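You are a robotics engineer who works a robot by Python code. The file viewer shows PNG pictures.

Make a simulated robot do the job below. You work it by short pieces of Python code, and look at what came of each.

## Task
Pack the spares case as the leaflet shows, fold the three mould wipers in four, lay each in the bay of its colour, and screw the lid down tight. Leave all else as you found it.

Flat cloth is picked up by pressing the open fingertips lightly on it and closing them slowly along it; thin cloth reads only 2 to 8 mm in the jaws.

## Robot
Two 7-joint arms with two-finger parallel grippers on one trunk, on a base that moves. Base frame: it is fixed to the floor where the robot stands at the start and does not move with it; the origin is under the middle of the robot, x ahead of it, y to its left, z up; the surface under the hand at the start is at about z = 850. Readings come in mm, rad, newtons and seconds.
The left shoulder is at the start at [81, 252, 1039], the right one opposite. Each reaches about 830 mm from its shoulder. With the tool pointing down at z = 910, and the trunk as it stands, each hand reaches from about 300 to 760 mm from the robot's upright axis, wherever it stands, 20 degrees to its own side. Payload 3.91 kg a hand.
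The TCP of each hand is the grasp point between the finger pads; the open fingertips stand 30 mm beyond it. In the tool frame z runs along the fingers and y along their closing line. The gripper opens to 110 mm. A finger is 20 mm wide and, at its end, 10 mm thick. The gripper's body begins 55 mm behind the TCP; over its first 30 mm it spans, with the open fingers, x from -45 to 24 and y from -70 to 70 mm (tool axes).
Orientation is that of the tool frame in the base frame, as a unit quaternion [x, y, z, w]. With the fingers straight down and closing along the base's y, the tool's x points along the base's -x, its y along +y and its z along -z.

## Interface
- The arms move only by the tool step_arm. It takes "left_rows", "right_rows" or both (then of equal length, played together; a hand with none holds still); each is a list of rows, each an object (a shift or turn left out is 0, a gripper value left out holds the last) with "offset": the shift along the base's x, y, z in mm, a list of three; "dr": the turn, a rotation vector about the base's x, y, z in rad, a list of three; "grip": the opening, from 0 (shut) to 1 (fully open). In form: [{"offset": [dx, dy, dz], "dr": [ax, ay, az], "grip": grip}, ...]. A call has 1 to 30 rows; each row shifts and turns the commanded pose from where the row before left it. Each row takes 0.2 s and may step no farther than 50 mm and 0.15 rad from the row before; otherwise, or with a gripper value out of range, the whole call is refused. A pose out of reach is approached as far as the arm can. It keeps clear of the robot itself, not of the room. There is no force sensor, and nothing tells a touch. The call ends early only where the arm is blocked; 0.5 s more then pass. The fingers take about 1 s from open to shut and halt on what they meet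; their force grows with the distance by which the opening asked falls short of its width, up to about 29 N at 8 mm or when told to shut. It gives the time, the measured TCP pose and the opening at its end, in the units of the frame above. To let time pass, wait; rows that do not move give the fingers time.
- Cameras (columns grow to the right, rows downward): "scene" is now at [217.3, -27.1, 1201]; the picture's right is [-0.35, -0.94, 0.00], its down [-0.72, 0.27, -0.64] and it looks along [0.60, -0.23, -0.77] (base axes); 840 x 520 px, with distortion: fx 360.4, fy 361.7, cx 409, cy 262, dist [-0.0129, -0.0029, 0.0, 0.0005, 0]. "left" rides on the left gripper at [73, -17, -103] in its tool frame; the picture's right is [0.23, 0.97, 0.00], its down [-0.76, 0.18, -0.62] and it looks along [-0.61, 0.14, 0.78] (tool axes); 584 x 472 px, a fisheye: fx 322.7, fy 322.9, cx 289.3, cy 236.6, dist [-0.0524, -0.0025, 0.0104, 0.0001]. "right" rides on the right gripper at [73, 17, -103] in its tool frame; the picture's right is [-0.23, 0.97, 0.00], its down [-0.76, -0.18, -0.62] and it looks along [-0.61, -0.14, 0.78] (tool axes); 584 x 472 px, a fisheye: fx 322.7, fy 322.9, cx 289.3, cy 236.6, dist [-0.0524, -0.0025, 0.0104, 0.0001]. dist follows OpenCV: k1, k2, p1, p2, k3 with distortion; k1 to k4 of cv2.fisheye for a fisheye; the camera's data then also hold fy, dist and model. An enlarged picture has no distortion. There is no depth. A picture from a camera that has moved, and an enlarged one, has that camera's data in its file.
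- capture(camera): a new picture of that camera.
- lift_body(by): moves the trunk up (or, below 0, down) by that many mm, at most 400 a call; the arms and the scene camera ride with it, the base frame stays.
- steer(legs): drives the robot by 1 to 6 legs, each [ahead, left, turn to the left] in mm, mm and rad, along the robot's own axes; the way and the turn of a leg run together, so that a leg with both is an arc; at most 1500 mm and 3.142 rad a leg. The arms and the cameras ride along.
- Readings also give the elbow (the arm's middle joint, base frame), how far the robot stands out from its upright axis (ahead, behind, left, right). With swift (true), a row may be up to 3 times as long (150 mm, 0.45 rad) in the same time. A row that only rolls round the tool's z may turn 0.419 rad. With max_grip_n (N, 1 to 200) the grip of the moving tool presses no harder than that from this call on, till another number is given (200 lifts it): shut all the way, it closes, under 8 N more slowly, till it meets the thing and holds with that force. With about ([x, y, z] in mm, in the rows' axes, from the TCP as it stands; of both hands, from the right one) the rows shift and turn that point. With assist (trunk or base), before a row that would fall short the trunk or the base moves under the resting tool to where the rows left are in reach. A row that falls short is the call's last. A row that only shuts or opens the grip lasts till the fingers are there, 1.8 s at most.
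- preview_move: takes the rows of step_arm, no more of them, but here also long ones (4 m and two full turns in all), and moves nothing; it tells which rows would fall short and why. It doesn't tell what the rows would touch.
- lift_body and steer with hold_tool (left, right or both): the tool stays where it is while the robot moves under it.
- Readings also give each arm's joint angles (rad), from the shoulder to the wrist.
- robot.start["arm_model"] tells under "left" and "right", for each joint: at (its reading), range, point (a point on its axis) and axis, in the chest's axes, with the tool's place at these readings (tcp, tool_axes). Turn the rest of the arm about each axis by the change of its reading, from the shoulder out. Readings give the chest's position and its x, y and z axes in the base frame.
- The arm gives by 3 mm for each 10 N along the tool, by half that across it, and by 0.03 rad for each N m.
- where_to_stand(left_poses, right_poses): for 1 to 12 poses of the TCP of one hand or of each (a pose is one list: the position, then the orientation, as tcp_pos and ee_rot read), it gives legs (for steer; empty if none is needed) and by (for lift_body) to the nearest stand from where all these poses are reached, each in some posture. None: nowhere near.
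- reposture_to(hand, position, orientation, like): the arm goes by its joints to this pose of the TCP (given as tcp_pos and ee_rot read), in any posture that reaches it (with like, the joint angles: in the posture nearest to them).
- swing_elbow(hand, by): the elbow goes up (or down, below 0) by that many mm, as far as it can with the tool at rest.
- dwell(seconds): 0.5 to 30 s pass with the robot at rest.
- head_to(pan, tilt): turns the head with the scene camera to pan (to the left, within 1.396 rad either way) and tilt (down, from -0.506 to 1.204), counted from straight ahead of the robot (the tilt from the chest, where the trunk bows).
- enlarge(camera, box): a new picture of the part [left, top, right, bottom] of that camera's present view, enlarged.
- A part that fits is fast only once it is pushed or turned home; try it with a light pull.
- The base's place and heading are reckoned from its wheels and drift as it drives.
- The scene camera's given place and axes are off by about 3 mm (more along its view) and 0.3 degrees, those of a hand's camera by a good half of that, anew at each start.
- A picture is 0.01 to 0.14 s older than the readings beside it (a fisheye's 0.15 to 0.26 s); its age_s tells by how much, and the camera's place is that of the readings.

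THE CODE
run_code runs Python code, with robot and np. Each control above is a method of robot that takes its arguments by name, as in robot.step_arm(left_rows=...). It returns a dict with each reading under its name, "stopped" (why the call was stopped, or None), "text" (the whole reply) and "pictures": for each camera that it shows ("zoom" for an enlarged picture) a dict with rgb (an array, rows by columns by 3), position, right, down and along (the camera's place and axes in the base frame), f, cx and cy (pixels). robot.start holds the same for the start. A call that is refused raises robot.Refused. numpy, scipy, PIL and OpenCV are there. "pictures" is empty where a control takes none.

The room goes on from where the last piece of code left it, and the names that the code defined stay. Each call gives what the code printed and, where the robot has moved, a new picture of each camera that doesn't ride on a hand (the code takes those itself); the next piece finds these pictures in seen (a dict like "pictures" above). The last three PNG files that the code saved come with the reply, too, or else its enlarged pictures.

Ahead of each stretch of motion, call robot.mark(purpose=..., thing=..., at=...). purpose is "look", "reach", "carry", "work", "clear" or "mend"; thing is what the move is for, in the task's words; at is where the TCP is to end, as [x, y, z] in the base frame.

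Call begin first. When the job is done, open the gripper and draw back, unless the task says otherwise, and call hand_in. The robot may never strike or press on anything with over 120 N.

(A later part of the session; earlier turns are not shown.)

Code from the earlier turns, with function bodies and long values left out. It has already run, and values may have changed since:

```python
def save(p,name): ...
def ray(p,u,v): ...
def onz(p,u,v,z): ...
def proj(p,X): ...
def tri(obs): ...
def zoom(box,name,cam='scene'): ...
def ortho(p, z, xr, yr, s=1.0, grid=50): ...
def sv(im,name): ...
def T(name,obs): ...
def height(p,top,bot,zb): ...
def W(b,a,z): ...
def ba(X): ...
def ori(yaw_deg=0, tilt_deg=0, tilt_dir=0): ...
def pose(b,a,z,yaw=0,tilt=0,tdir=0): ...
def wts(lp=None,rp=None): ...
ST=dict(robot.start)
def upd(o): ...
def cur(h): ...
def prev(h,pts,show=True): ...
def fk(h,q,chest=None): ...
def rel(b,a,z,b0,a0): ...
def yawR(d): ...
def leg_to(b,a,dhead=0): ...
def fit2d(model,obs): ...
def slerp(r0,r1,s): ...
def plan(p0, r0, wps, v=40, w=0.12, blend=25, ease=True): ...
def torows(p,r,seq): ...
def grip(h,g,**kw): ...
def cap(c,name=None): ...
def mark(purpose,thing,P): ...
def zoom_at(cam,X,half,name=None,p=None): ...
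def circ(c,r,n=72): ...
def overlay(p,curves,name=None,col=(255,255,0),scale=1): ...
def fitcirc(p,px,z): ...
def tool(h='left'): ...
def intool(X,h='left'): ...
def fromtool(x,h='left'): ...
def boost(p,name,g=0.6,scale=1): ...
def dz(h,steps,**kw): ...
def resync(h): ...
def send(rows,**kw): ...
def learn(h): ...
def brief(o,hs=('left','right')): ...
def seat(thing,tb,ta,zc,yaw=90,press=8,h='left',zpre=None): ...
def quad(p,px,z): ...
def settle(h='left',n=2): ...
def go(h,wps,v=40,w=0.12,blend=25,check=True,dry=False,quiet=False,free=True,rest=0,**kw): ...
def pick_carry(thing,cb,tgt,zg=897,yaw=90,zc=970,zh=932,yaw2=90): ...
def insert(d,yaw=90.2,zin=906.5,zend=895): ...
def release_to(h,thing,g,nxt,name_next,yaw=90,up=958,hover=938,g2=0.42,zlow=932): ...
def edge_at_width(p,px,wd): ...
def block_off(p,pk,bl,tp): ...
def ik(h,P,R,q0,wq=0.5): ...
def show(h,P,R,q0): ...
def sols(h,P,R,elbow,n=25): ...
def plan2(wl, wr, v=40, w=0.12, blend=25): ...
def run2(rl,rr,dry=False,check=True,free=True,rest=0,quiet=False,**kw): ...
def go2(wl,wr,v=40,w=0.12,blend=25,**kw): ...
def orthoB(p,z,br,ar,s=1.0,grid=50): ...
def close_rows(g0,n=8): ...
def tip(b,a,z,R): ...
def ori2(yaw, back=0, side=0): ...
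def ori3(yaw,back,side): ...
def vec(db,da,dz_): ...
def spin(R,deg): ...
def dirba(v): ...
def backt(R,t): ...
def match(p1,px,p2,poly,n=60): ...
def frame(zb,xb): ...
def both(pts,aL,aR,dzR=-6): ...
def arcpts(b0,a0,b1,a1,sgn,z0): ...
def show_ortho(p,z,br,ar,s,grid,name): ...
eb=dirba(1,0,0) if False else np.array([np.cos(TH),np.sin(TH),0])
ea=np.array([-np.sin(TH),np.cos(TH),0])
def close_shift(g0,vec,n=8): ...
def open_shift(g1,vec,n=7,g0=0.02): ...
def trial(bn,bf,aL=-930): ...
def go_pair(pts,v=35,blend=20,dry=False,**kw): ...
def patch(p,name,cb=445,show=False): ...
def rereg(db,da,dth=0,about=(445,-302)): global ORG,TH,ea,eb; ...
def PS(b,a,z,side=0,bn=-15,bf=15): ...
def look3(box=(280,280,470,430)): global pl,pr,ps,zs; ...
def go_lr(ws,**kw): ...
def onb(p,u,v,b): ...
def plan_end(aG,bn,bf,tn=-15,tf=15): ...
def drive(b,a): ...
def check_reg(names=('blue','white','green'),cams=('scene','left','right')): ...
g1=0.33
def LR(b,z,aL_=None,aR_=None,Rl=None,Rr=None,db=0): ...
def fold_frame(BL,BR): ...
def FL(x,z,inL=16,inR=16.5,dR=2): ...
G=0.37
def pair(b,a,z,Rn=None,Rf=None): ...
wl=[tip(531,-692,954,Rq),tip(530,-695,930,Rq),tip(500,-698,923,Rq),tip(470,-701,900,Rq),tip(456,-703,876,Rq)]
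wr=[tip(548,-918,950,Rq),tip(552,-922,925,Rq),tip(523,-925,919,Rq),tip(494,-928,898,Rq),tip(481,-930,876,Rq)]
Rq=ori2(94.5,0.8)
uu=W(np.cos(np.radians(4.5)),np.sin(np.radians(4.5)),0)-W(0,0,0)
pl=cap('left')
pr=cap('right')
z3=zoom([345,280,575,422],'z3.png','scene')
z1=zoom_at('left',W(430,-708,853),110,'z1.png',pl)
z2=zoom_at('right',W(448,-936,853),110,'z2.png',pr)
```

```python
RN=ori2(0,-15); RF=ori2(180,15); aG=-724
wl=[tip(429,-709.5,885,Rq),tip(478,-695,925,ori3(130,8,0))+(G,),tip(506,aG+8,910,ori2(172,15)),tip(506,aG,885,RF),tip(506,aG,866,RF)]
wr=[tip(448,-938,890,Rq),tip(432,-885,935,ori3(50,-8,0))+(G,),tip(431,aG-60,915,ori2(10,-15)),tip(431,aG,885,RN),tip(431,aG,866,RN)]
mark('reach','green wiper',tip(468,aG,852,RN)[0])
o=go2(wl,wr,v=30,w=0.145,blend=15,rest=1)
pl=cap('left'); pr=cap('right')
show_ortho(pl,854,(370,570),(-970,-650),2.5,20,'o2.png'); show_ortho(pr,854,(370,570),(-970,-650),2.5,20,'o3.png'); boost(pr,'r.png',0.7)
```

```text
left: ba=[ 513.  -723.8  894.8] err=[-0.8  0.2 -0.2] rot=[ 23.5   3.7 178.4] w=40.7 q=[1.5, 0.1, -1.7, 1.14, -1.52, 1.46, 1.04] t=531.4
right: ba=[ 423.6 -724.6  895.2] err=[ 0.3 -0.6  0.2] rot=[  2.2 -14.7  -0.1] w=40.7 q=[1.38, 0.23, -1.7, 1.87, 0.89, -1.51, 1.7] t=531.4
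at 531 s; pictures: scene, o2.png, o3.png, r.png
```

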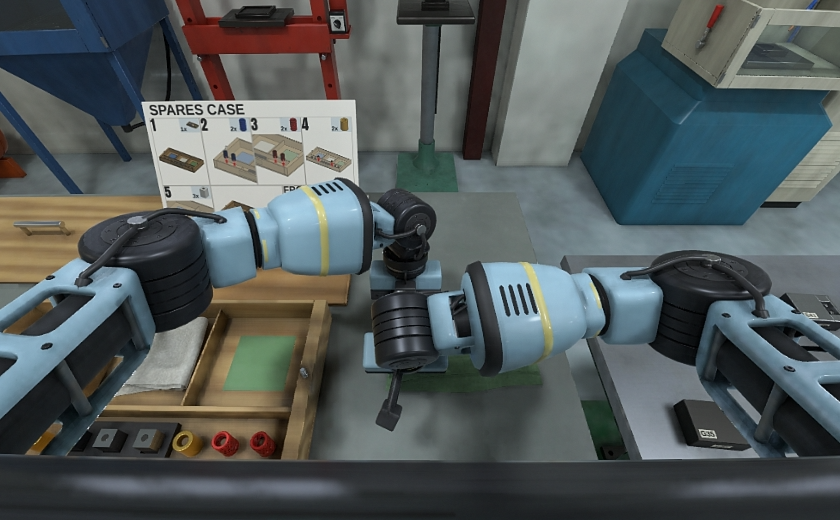

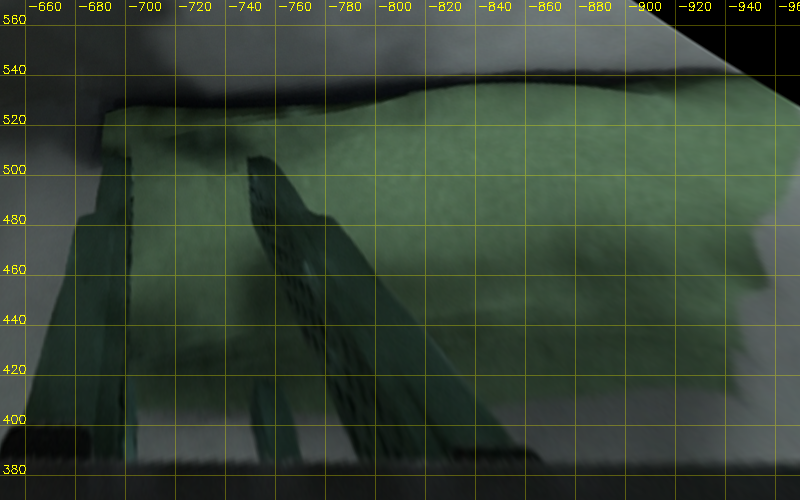

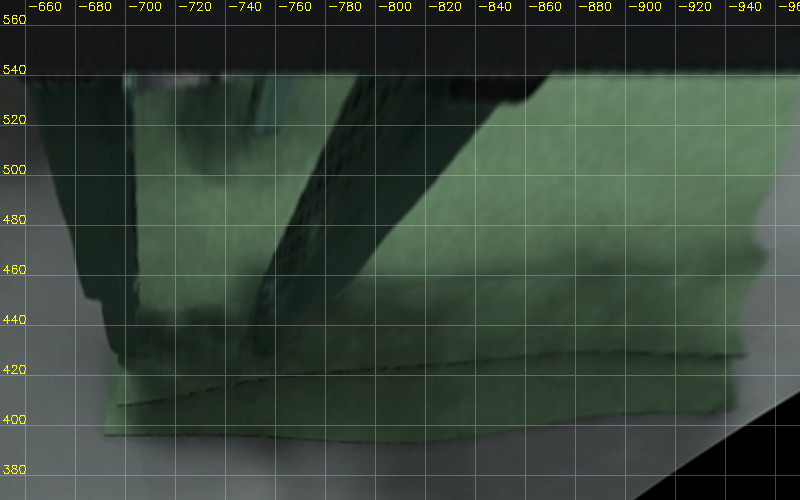

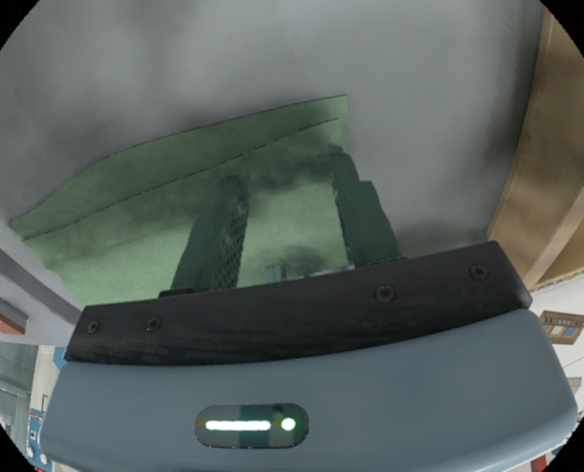

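```python
o=go2([tip(507,-727,851.5,RF)],[tip(429,-728,851.5,RN)],v=8,blend=1,free=False,check=False,rest=1,quiet=True)
o=run2(close_rows(G),close_rows(G),check=False,free=False,rest=1)
assert ST['left_width']>1.5 and ST['right_width']>1.5
mark('carry','green wiper',tip(445,-475,870,RN)[0])
o=go_pair([(468,-728,875),(464,-728,980),(458,-720,1070),(455,-713,1140)],v=32,rest=3)
pl=cap('left'); pr=cap('right')
zs=zoom([350,250,470,420],'zs.png','scene'); zl=zoom([220,0,400,190],'zl.png','left'); zr=zoom([190,0,370,185],'zr.png','right')
for z,n in ((zs,'zs.png'),(zl,'zl.png'),(zr,'zr.png')): boost(z,n,0.7)
```

```text
left: ba=[ 514.4 -728.3  883. ] err=[-0.3 -1.3  2.5] rot=[ 22.8   3.7 178.5] w=6.4 q=[1.48, 0.08, -1.7, 1.11, -1.53, 1.44, 1.02] t=540.7
right: ba=[ 419.8 -726.8  883.3] err=[-1.4  1.2  2.8] rot=[  2.4 -15.   -0.2] w=10.1 q=[1.35, 0.24, -1.71, 1.86, 0.86, -1.5, 1.7] t=540.7
left: ba=[ 500.2 -713.  1169.1] err=[-1.5 -0.   0.1] rot=[ 23.2   3.5 178.3] w=2.3 q=[1.96, 0.2, -1.54, 1.34, -1.15, 1.78, 1.2] t=543.8
right: ba=[ 407.1 -713.9 1168.2] err=[-1.2 -0.9 -0.8] rot=[  2.1 -14.6  -0.2] w=10.0 q=[1.95, 0.19, -1.42, 1.96, 1.56, -1.73, 1.77] t=543.8
at 546 s; pictures: scene, zs.png, zl.png, zr.png
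```

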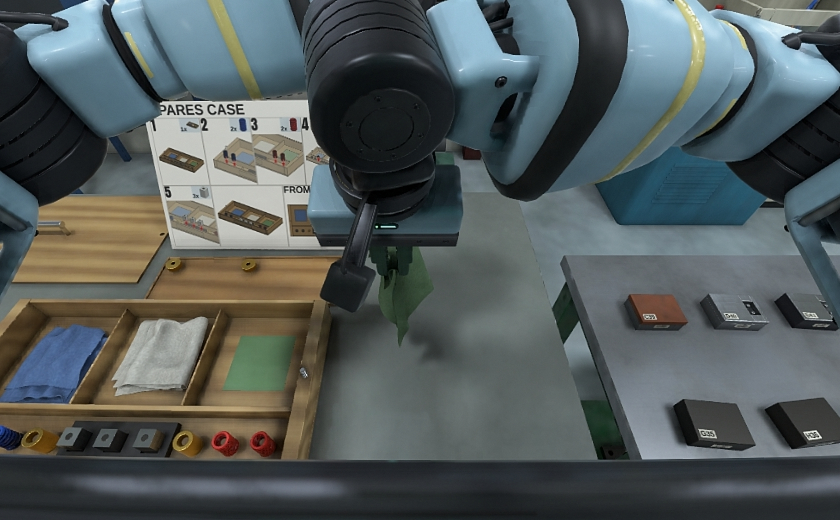

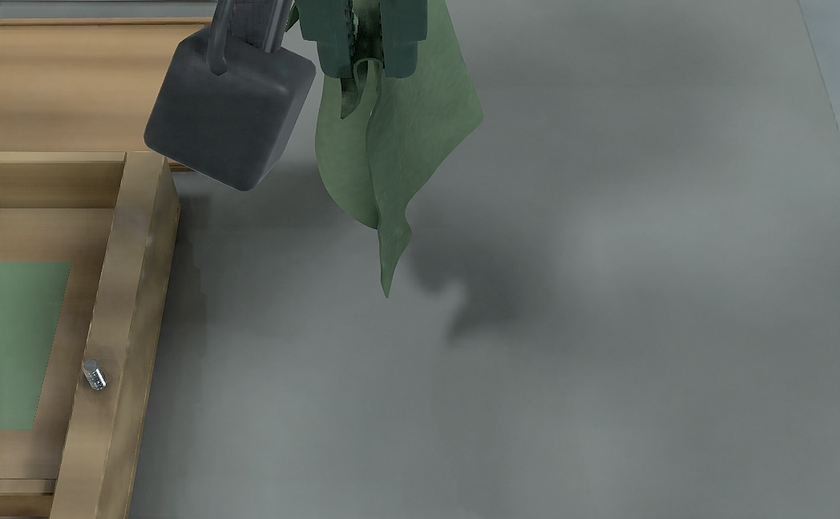

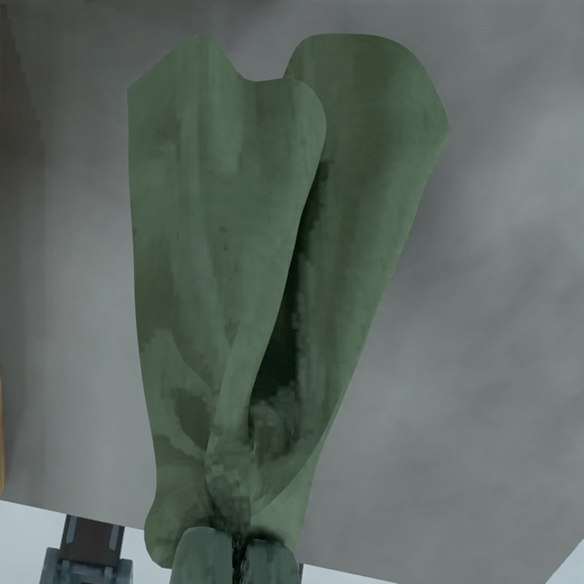

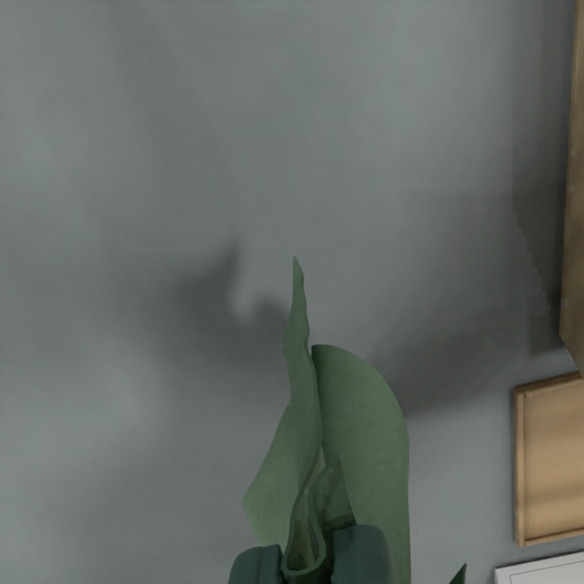

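```python
mark('mend','green wiper',tip(455,-684,853,RN)[0])
lay=[PS(455,-820,1125,-10),PS(455,-912,1088,-20),PS(455,-880,1050,-16),PS(455,-800,990,-8),PS(455,-725,915,-2),PS(455,-690,872,0),PS(455,-683,860,0)]
go_pair(lay,v=28,blend=15,dry=True)
```

```text
20 rows; PREVIEW: every row is in reach
at 546 s; pictures: scene
```

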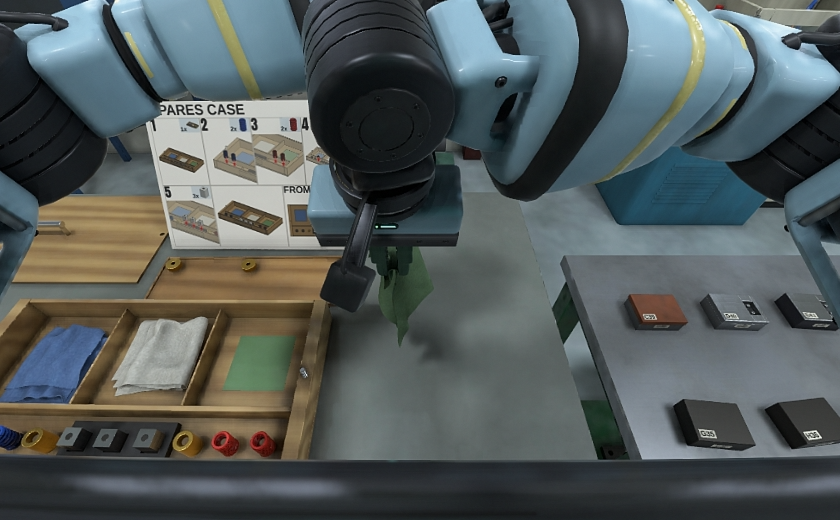

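```python
lay[0]=PS(455,-820,1132,-10); lay[1]=PS(455,-914,1104,-20); lay[2]=PS(455,-885,1054,-16)
o=go_pair(lay,v=28,blend=12,rest=1)
pl=cap('left','l.png'); pr=cap('right','r.png'); z3=zoom([345,280,575,422],'z3.png','scene')
```

```text
left: ba=[ 500.3 -684.1  888.6] err=[-1.5 -1.1 -0.4] rot=[ -23.2   -3.5 -178.4] w=2.3 q=[1.56, 0.22, -1.81, 1.3, -1.45, 1.37, 1.06] t=550.3
right: ba=[ 408.3 -681.5  889.2] err=[0.  1.5 0.2] rot=[  2.5 -14.7  -0.1] w=10.0 q=[1.56, 0.05, -1.91, 1.78, 1.03, -1.35, 1.87] t=550.3
at 550 s; pictures: scene, l.png, r.png, z3.png
```

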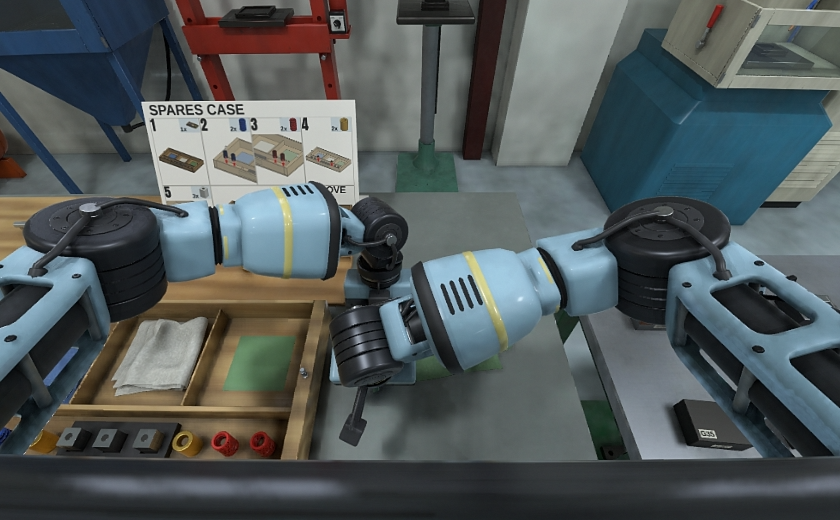

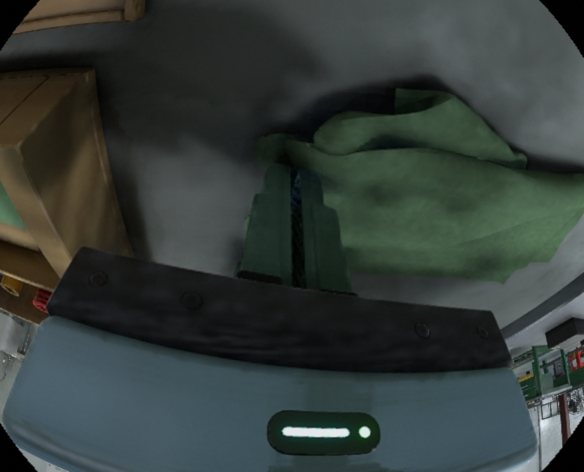

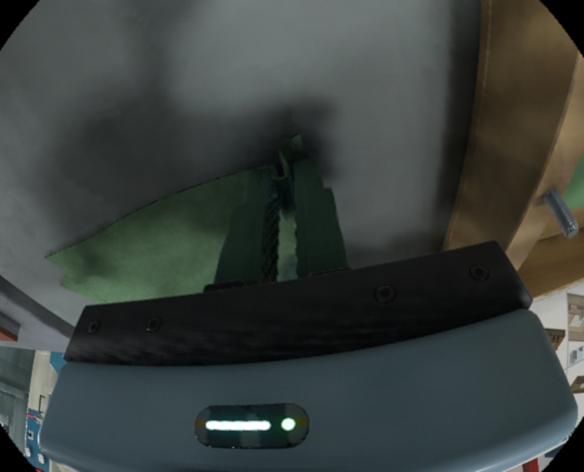

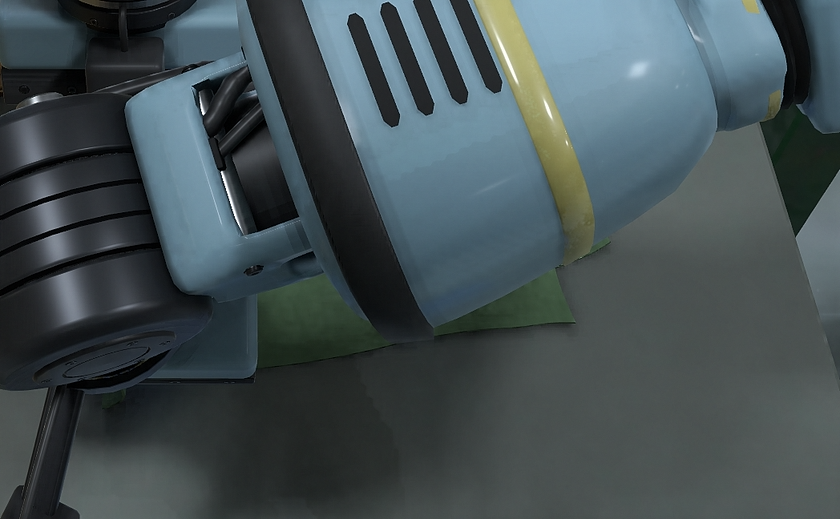

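```python
o=go2([tip(494,-683,857,RF)],[tip(416,-683,850.3,RN)],v=8,blend=1,free=False,check=False,rest=1,quiet=True)
o=run2(open_shift(0.42,ea*21,7,0.02),open_shift(0.42,ea*18,7,0.09),check=False,free=False,rest=1)
RL=ori(90); RR=ori(90)
wl=[tip(494,-662,890,RF),tip(490,-655,925,ori3(145,9,0))+(g1,),tip(432,-652,915,RL)]
wr=[tip(416,-665,885,RN),tip(415,-770,925,ori3(35,-9,0))+(g1,),tip(462,-866,915,RR)]
o=go2(wl,wr,v=30,w=0.145,blend=15,rest=1)
pl=cap('left'); pr=cap('right'); z3=zoom([335,280,565,422],'z3.png','scene'); show_ortho(z3,852,(350,600),(-945,-615),2.5,20,'o1.png')
show_ortho(pl,852,(370,530),(-730,-600),4,10,'o2.png'); show_ortho(pr,852,(400,560),(-940,-810),4,10,'o3.png')
```

```text
left: ba=[ 502.4 -664.3  885.9] err=[ 0.7 -2.3 -0.1] rot=[ -23.2   -3.5 -178.3] w=46.9 q=[1.56, 0.27, -1.81, 1.33, -1.46, 1.36, 1.04] t=552.7
right: ba=[ 408.8 -665.   882.4] err=[ 0.6 -0.   3.1] rot=[  2.5 -14.7  -0.2] w=45.2 q=[1.54, 0.0, -1.92, 1.72, 1.03, -1.33, 1.87] t=552.7
left: ba=[ 432.5 -651.4  943.7] err=[ 0.5  0.6 -1.3] rot=[ 0.1  0.1 90. ] w=36.6 q=[1.71, 0.45, -1.86, 1.94, -1.73, 1.3, -0.05] t=555.9
right: ba=[ 460.3 -866.   945.3] err=[-1.7 -0.   0.3] rot=[ 0.1 -0.1 89.8] w=36.3 q=[1.83, 0.56, -2.01, 1.91, 1.49, -1.17, -0.21] t=555.9
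at 556 s; pictures: scene, o1.png, o2.png, o3.png
```

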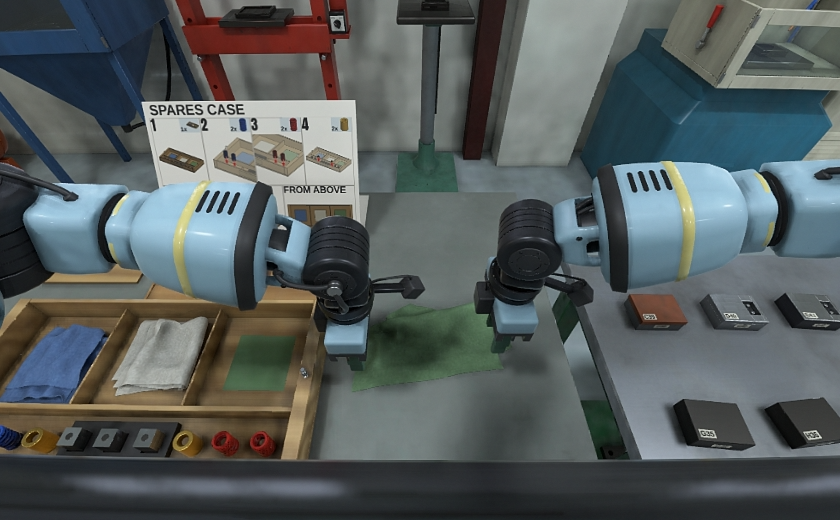

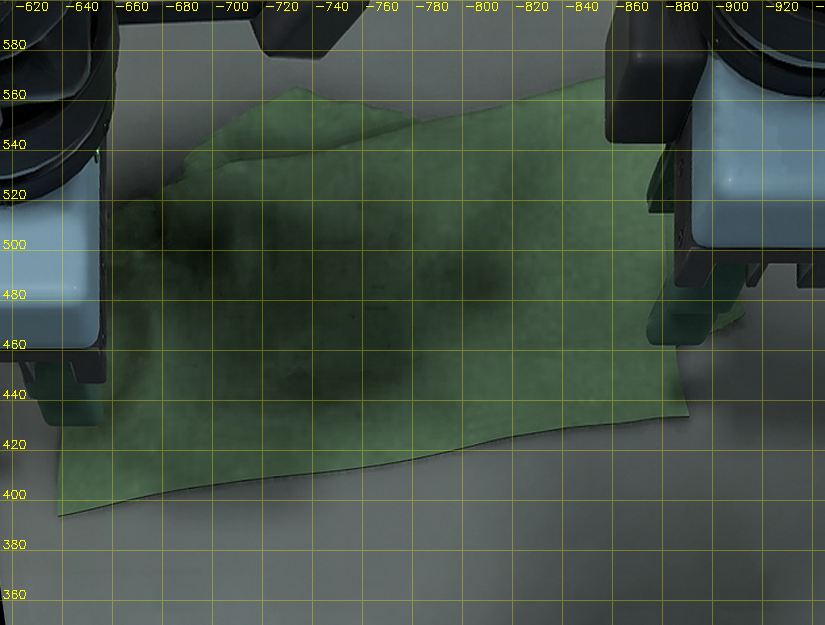

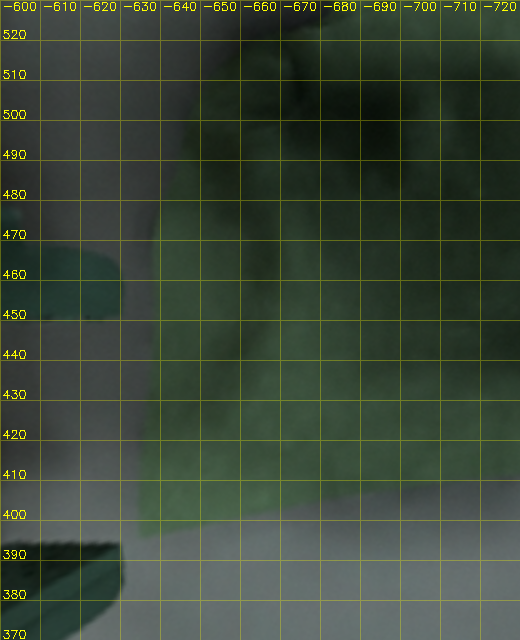

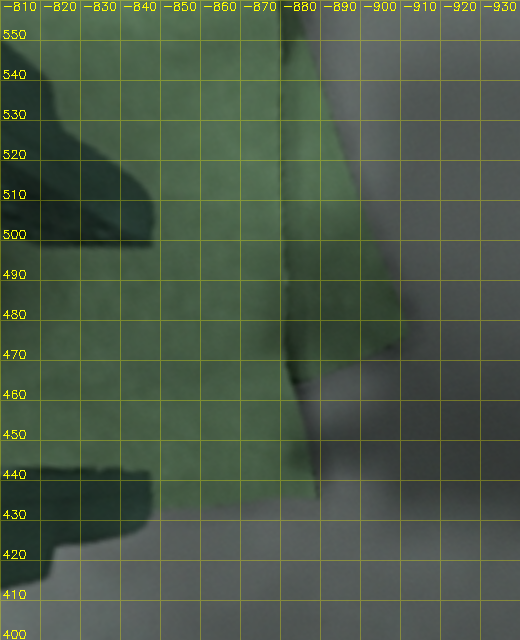

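```python
Rz=ori(59); RLg=ori(98)
o=go2([tip(431,-648,885,RLg),tip(430.5,-647,866,RLg)],[tip(460,-887,885,Rz)+(0.29,),tip(460,-888,864,Rz)],v=22,blend=8,rest=1,quiet=True)
o=go('right',[tip(460,-888,849.3,Rz)],v=8,free=False,check=False,rest=1)
o=send({'right':open_shift(0.74,-4*eb-8*ea,8,0.29)+[{'offset':[0,0,0]}]}); brief(o,('right',))
o=go('right',[tip(456,-895,872,Rz),tip(448,-872,890,ori(96))+(g1,)],v=20,w=0.145,blend=6,rest=2)
pl=cap('left'); pr=cap('right')
show_ortho(pl,852,(370,530),(-730,-600),4,10,'o2.png'); show_ortho(pr,852,(380,560),(-950,-810),4,10,'o3.png')
```

```text
right: ba=[ 460.3 -887.8  881.6] err=[0.3 0.2 2.3] rot=[ 0.1 -0.1 58.9] w=32.5 q=[1.71, 0.58, -2.05, 1.85, 1.37, -1.1, 0.3] t=558.7
right: ba=[ 456.7 -896.8  881.7] err=[ 0.7 -0.8  2.4] rot=[ 0.3 -0.3 59.1] w=81.5 q=[1.71, 0.61, -2.05, 1.87, 1.36, -1.09, 0.29] t=560.7
right: ba=[ 448.3 -873.   918.2] err=[ 0.3 -1.  -1.8] rot=[ 0.1  0.1 96.2] w=36.7 q=[1.81, 0.56, -2.06, 1.94, 1.44, -1.12, -0.28] t=562.6
at 563 s; pictures: scene, o2.png, o3.png
```

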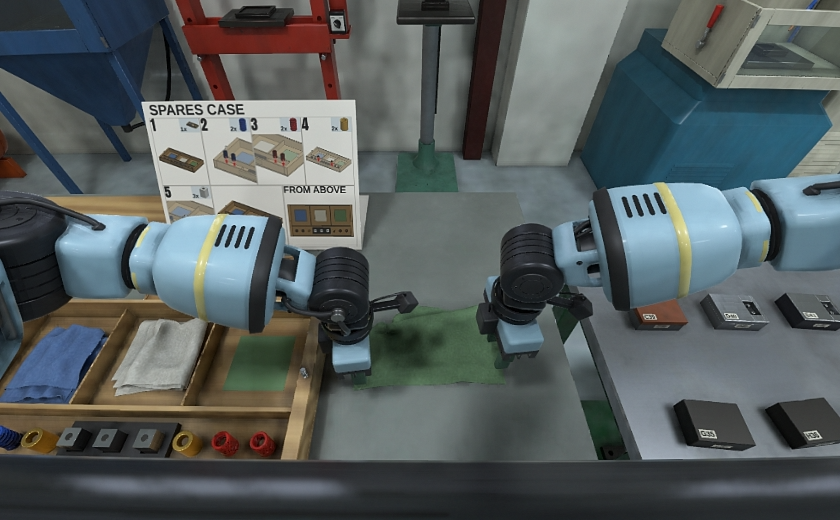

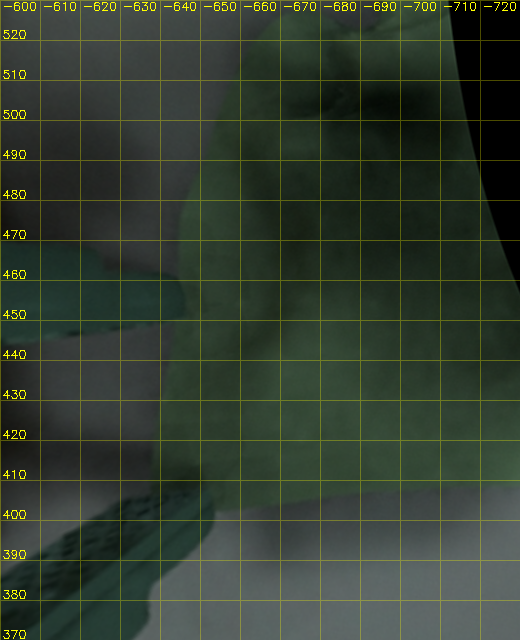

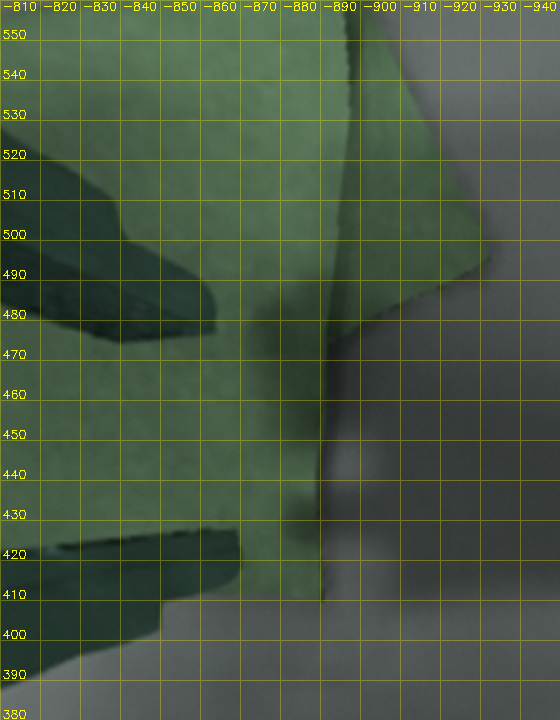

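```python
RL=ori(90); RR=ori2(90,-1); gr=0.31
o=go2([tip(431.5,-657,862,RL),tip(431.5,-657,848.7,RL)],[tip(437,-875,864,RR)+(gr,),tip(437,-875,848.9,RR)],v=12,blend=3,free=False,check=False,quiet=True,rest=1)
o=run2(close_shift(g1,eb*15),close_shift(gr,eb*15),check=False,free=False,rest=1)
assert ST['left_width']>1 and ST['right_width']>1
RR=ori(90); aL,aR=-668,-892
o=go_lr([LR(449,880,-657,-876,db=4),LR(440,990,-662,-884),LR(395,1075),LR(365,1105)],v=32,blend=25,rest=4)
z3=zoom([320,250,590,430],'z3.png','scene'); pr=cap('right','r.png'); pl=cap('left','l.png')
```

```text
left: ba=[ 446.3 -657.7  881.7] err=[-0.2 -0.7  3. ] rot=[-0.   0.1 89.9] w=2.8 q=[1.59, 0.4, -1.91, 1.78, -1.82, 1.22, -0.12] t=565.9
right: ba=[ 451.1 -874.8  881.6] err=[-0.4  0.2  2.7] rot=[-0.3 -0.9 89.9] w=2.7 q=[1.72, 0.55, -2.08, 1.88, 1.34, -1.08, -0.17] t=565.9
left: ba=[ 363.5 -668.7 1136.2] err=[-1.5 -0.7  1.2] rot=[-0.   0.1 89.9] w=2.9 q=[2.04, 0.45, -1.58, 2.16, -1.3, 1.53, 0.13] t=568.8
right: ba=[ 365.8 -892.2 1135.8] err=[ 0.8 -0.2  0.8] rot=[ 0.  -0.3 89.9] w=2.6 q=[2.24, 0.77, -1.8, 2.31, 1.9, -1.43, -0.09] t=568.8
at 571 s; pictures: scene, z3.png, r.png, l.png
```

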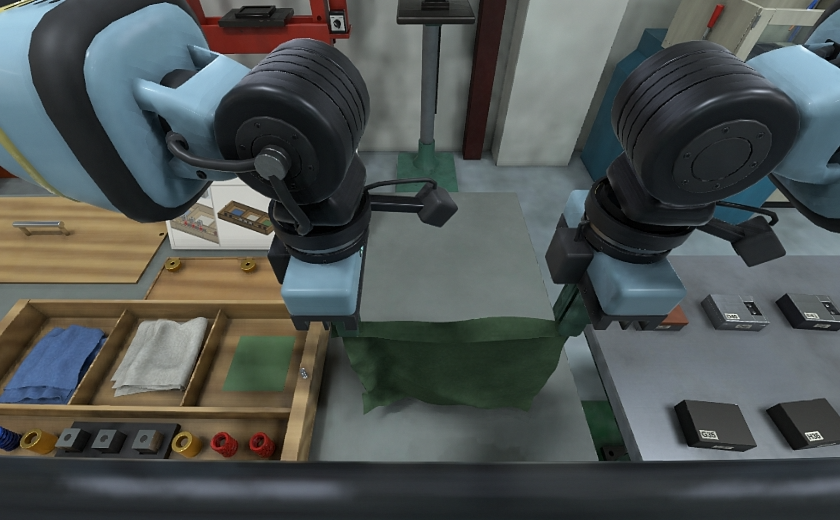

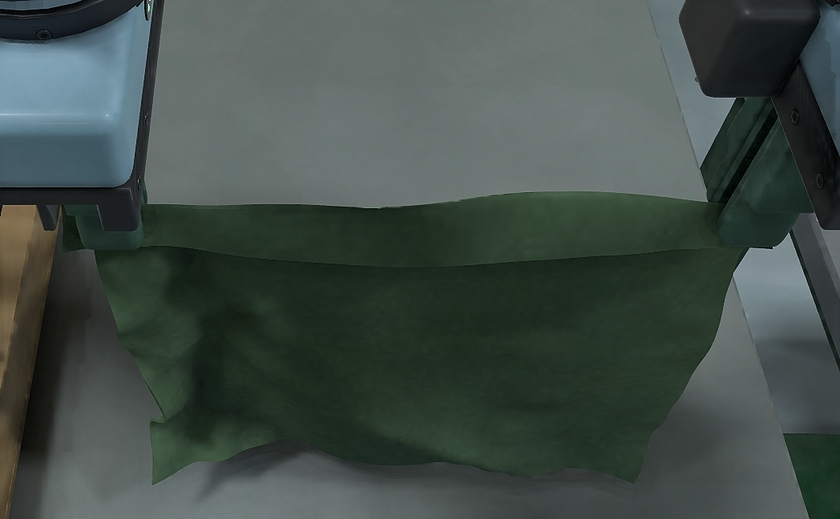

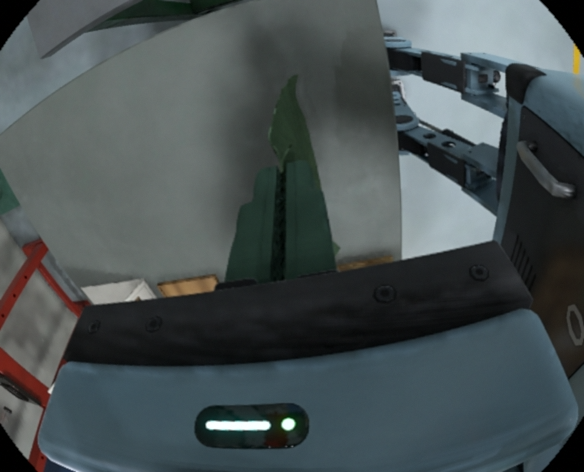

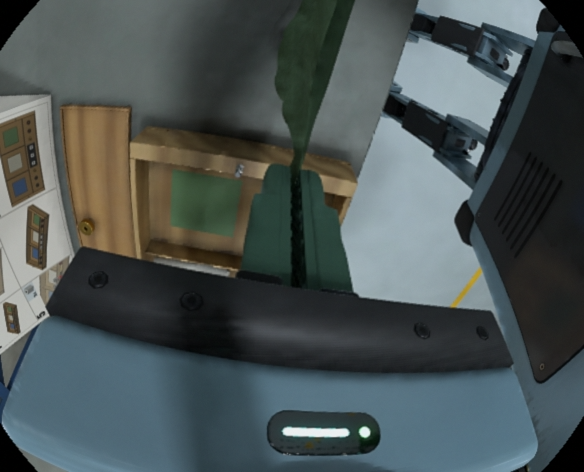

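```python
o=go_lr([LR(366,1072),LR(405,1040),LR(468,1004),LR(528,980)],v=24,blend=15,rest=1)
pl=cap('left'); pr=cap('right'); z3=zoom([335,280,565,422],'z3.png','scene'); show_ortho(z3,852,(350,600),(-955,-625),2.5,20,'o1.png')
show_ortho(pl,852,(360,500),(-730,-630),4,10,'o2.png'); show_ortho(pr,852,(360,500),(-950,-850),4,10,'o3.png')
```

```text
left: ba=[ 527.  -668.  1011.4] err=[-1.   0.   1.4] rot=[-0.3 -0.  89.9] w=2.9 q=[1.79, 0.35, -1.75, 1.59, -1.54, 1.4, -0.34] t=574.8
right: ba=[ 528.2 -893.  1011. ] err=[ 0.2 -1.   1. ] rot=[-0.  -0.  89.8] w=2.6 q=[1.94, 0.58, -1.95, 1.71, 1.68, -1.27, -0.48] t=574.8
at 575 s; pictures: scene, o1.png, o2.png, o3.png
```

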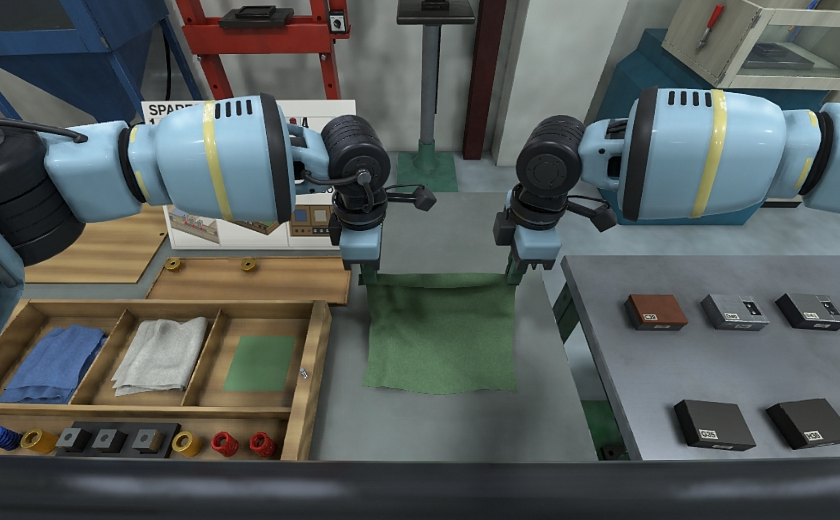

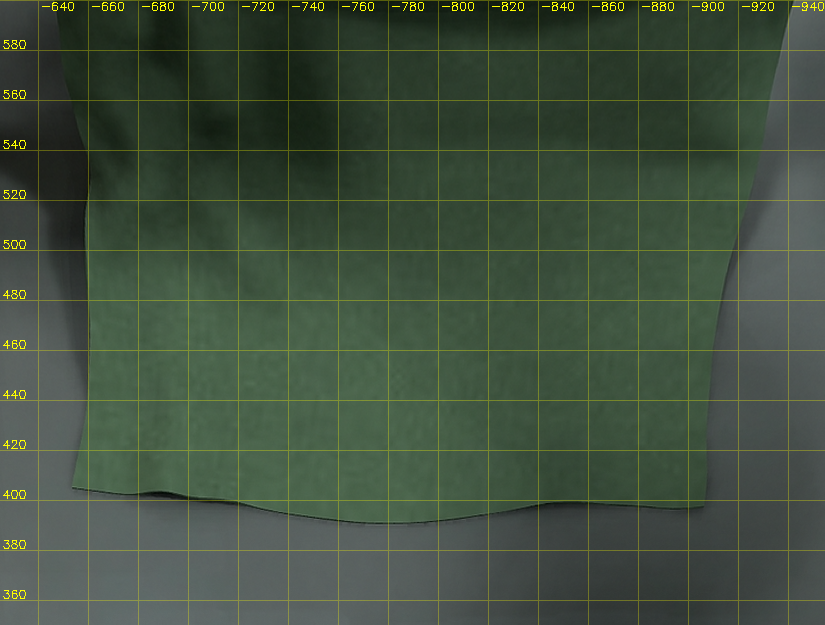

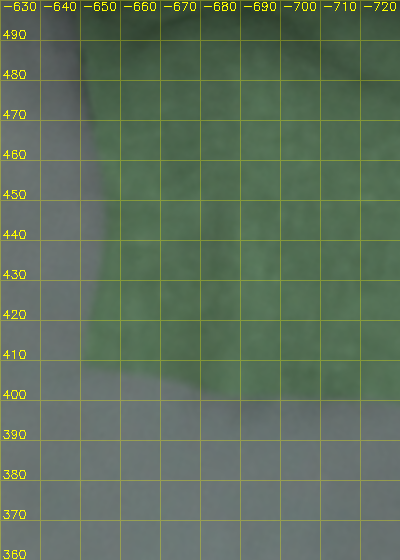

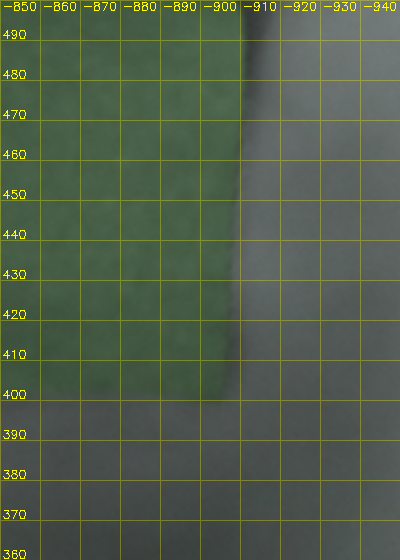

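```python
Rq=ori2(89,0.7)
wl=[tip(533,-673,956,Rq),tip(531,-676,932.5,Rq),tip(501,-676,925,Rq),tip(471,-676,901,Rq),tip(457,-676,876,Rq)]
wr=[tip(531,-896,958,Rq),tip(528,-898,935.5,Rq),tip(498,-898,927,Rq),tip(467,-897,902,Rq),tip(453,-897,876,Rq)]
o=go2(wl,wr,v=20,blend=12,rest=1)
pl=cap('left'); pr=cap('right'); z3=zoom([335,280,565,422],'z3.png','scene'); show_ortho(z3,852,(350,600),(-955,-625),2.5,20,'o1.png')
show_ortho(pl,853,(370,570),(-740,-620),3,10,'o2.png'); show_ortho(pr,853,(370,570),(-950,-830),3,10,'o3.png')
```

```text
left: ba=[ 458.  -676.1  906.3] err=[ 0.7 -0.1  0.3] rot=[ 0.3  0.7 89. ] w=2.9 q=[1.64, 0.35, -1.88, 1.75, -1.74, 1.25, -0.14] t=577.1
right: ba=[ 453.  -898.2  906.7] err=[-0.4 -1.2  0.7] rot=[ 0.5  0.5 88.9] w=2.6 q=[1.78, 0.62, -2.07, 1.92, 1.42, -1.11, -0.23] t=577.1
at 577 s; pictures: scene, o1.png, o2.png, o3.png
```

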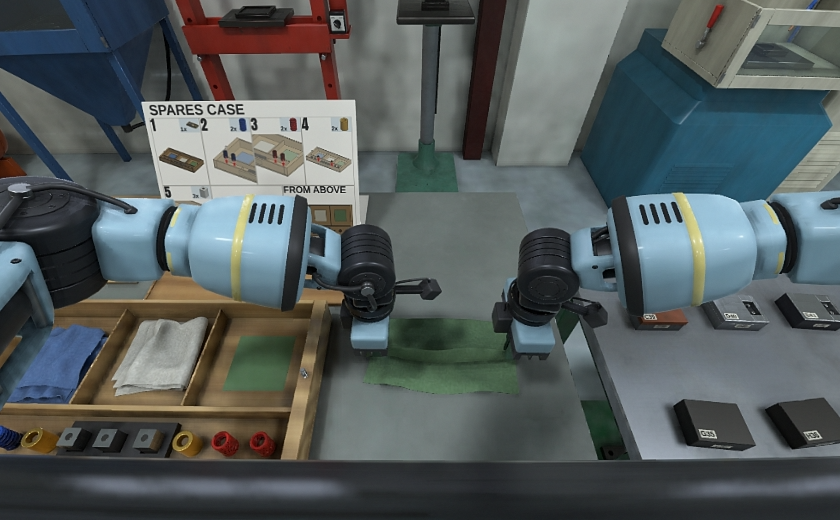

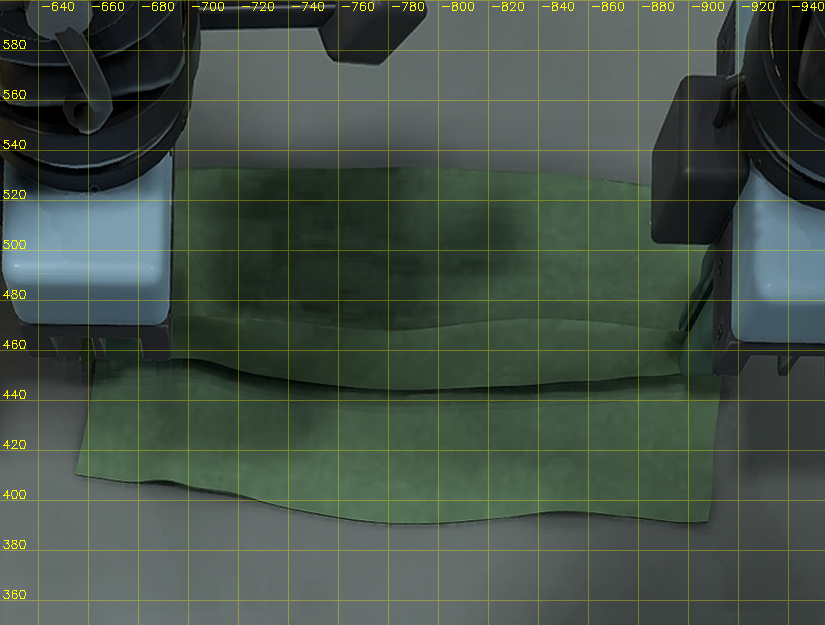

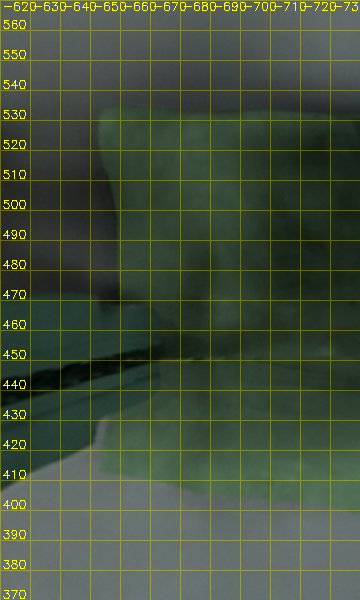

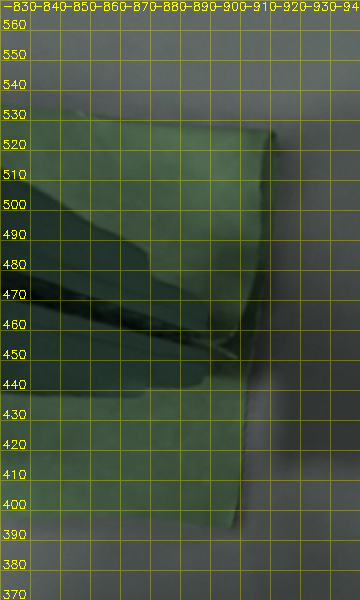

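```python
Rq=ori2(87.5,0.8)
o=go2([tip(454.5,-677,868,Rq),tip(454.5,-677.5,850.3,Rq)],[tip(445,-898,868,Rq),tip(445,-898,850.3,Rq)],v=10,w=0.1,blend=3,free=False,check=False,rest=1,quiet=True)
uu=W(np.cos(np.radians(-2.5)),np.sin(np.radians(-2.5)),0)-W(0,0,0)
o=run2(open_shift(0.38,-uu*19.5),open_shift(0.36,-uu*18.5),check=False,free=False,rest=1)
aG=-692
wl=[tip(435,-677,885,Rq),tip(482,-665,925,ori3(130,8,0))+(0.42,),tip(510,aG+8,910,ori2(172,15)),tip(510,aG,885,RF),tip(510,aG,868,RF)]
wr=[tip(427,-897,890,Rq),tip(430,-850,935,ori3(50,-8,0))+(0.42,),tip(438,aG-60,915,ori2(10,-15)),tip(438,aG,885,RN),tip(438,aG,868,RN)]
mark('reach','green wiper',tip(472,aG,852,RN)[0])
o=go2(wl,wr,v=30,w=0.145,blend=15,rest=1)
pl=cap('left'); pr=cap('right')
show_ortho(pl,854,(370,570),(-940,-620),2.5,20,'o2.png'); show_ortho(pr,854,(370,570),(-940,-620),2.5,20,'o3.png'); boost(pr,'r.png',0.6)
```

```text
left: ba=[ 435.8 -677.3  882.5] err=[ 0.4 -0.7  2.2] rot=[ 0.5  0.5 87.7] w=41.7 q=[1.59, 0.35, -1.91, 1.78, -1.81, 1.23, -0.1] t=580.1
right: ba=[ 429.7 -897.2  882. ] err=[ 2.7 -0.   1.7] rot=[ 0.2  0.3 87.8] w=39.8 q=[1.74, 0.62, -2.11, 1.96, 1.33, -1.08, -0.12] t=580.1
left: ba=[ 516.  -694.   896.8] err=[-1.7 -2.  -0.2] rot=[ 23.5   3.6 178.4] w=46.9 q=[1.57, 0.17, -1.8, 1.2, -1.42, 1.4, 1.01] t=583.7
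right: ba=[ 428.6 -691.2  897.2] err=[-1.7  0.8  0.2] rot=[  2.3 -15.1   0.1] w=45.8 q=[1.57, 0.09, -1.88, 1.77, 1.04, -1.35, 1.81] t=583.7
at 584 s; pictures: scene, o2.png, o3.png, r.png
```

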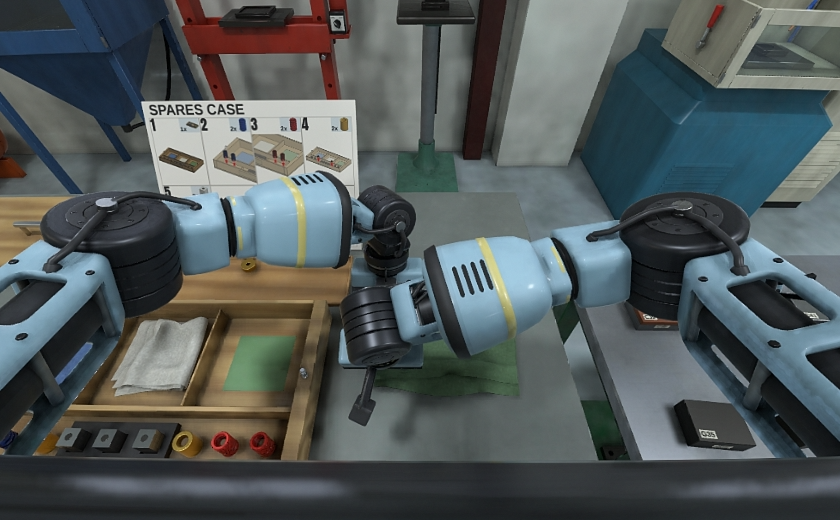

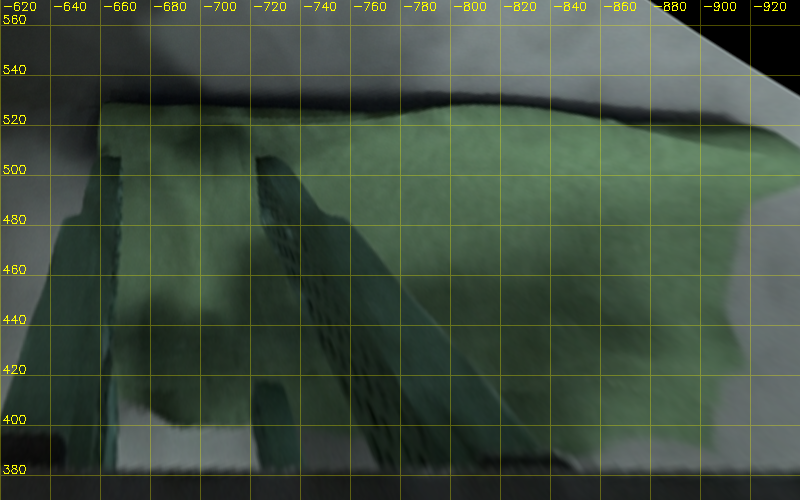

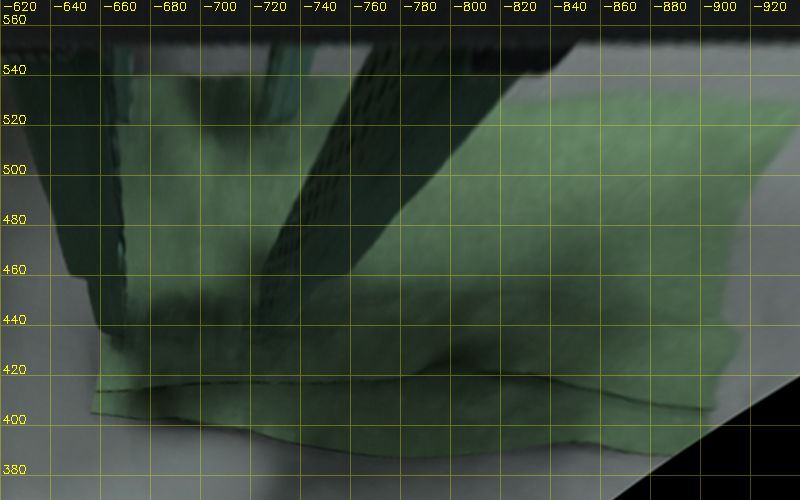

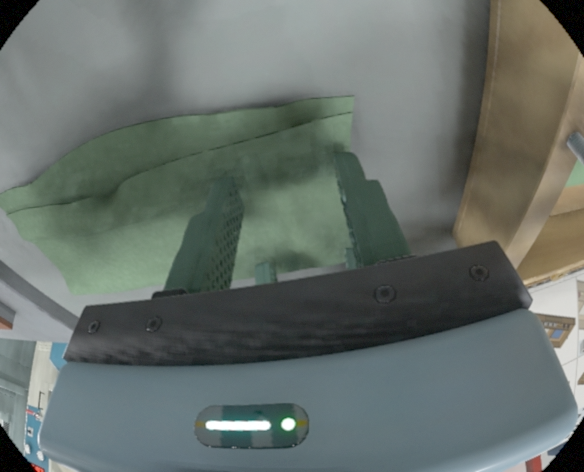

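```python
G2=0.42
o=go2([tip(510,-696,851.3,RF)],[tip(436,-697,851.3,RN)],v=8,blend=1,free=False,check=True,rest=1,quiet=True)
o=run2(close_rows(G2,10),close_rows(G2,10),check=False,free=False,rest=1)
HW=37
mark('carry','green wiper',tip(445,-475,870,RN)[0])
o=go_pair([(473,-697,870),(472,-700,900)],v=18,rest=2)
pl=cap('left'); pr=cap('right')
zr=zoom([150,60,400,260],'zr.png','right'); boost(zr,'zr.png',0.6); boost(pl,'l.png',0.6)
```

```text
left: ba=[ 518.5 -697.4  884. ] err=[ 0.8 -1.4  3.7] rot=[ 23.4   3.2 178.3] w=7.7 q=[1.55, 0.14, -1.81, 1.16, -1.43, 1.38, 1.0] t=594.0
right: ba=[ 429.6 -698.   884.6] err=[ 1.3 -1.   4.3] rot=[  2.5 -15.   -0.2] w=4.1 q=[1.54, 0.11, -1.9, 1.76, 1.01, -1.33, 1.81] t=594.0
left: ba=[ 517.1 -699.   929.2] err=[0.3 1.  0.2] rot=[ 23.4   3.2 178.3] w=7.1 q=[1.62, 0.17, -1.78, 1.24, -1.4, 1.44, 1.04] t=595.3
right: ba=[ 427.2 -702.1  927.9] err=[ 0.  -2.1 -1.1] rot=[  2.4 -14.7  -0.1] w=4.0 q=[1.62, 0.13, -1.84, 1.84, 1.09, -1.38, 1.81] t=595.3
at 595 s; pictures: scene, zr.png, l.png
```

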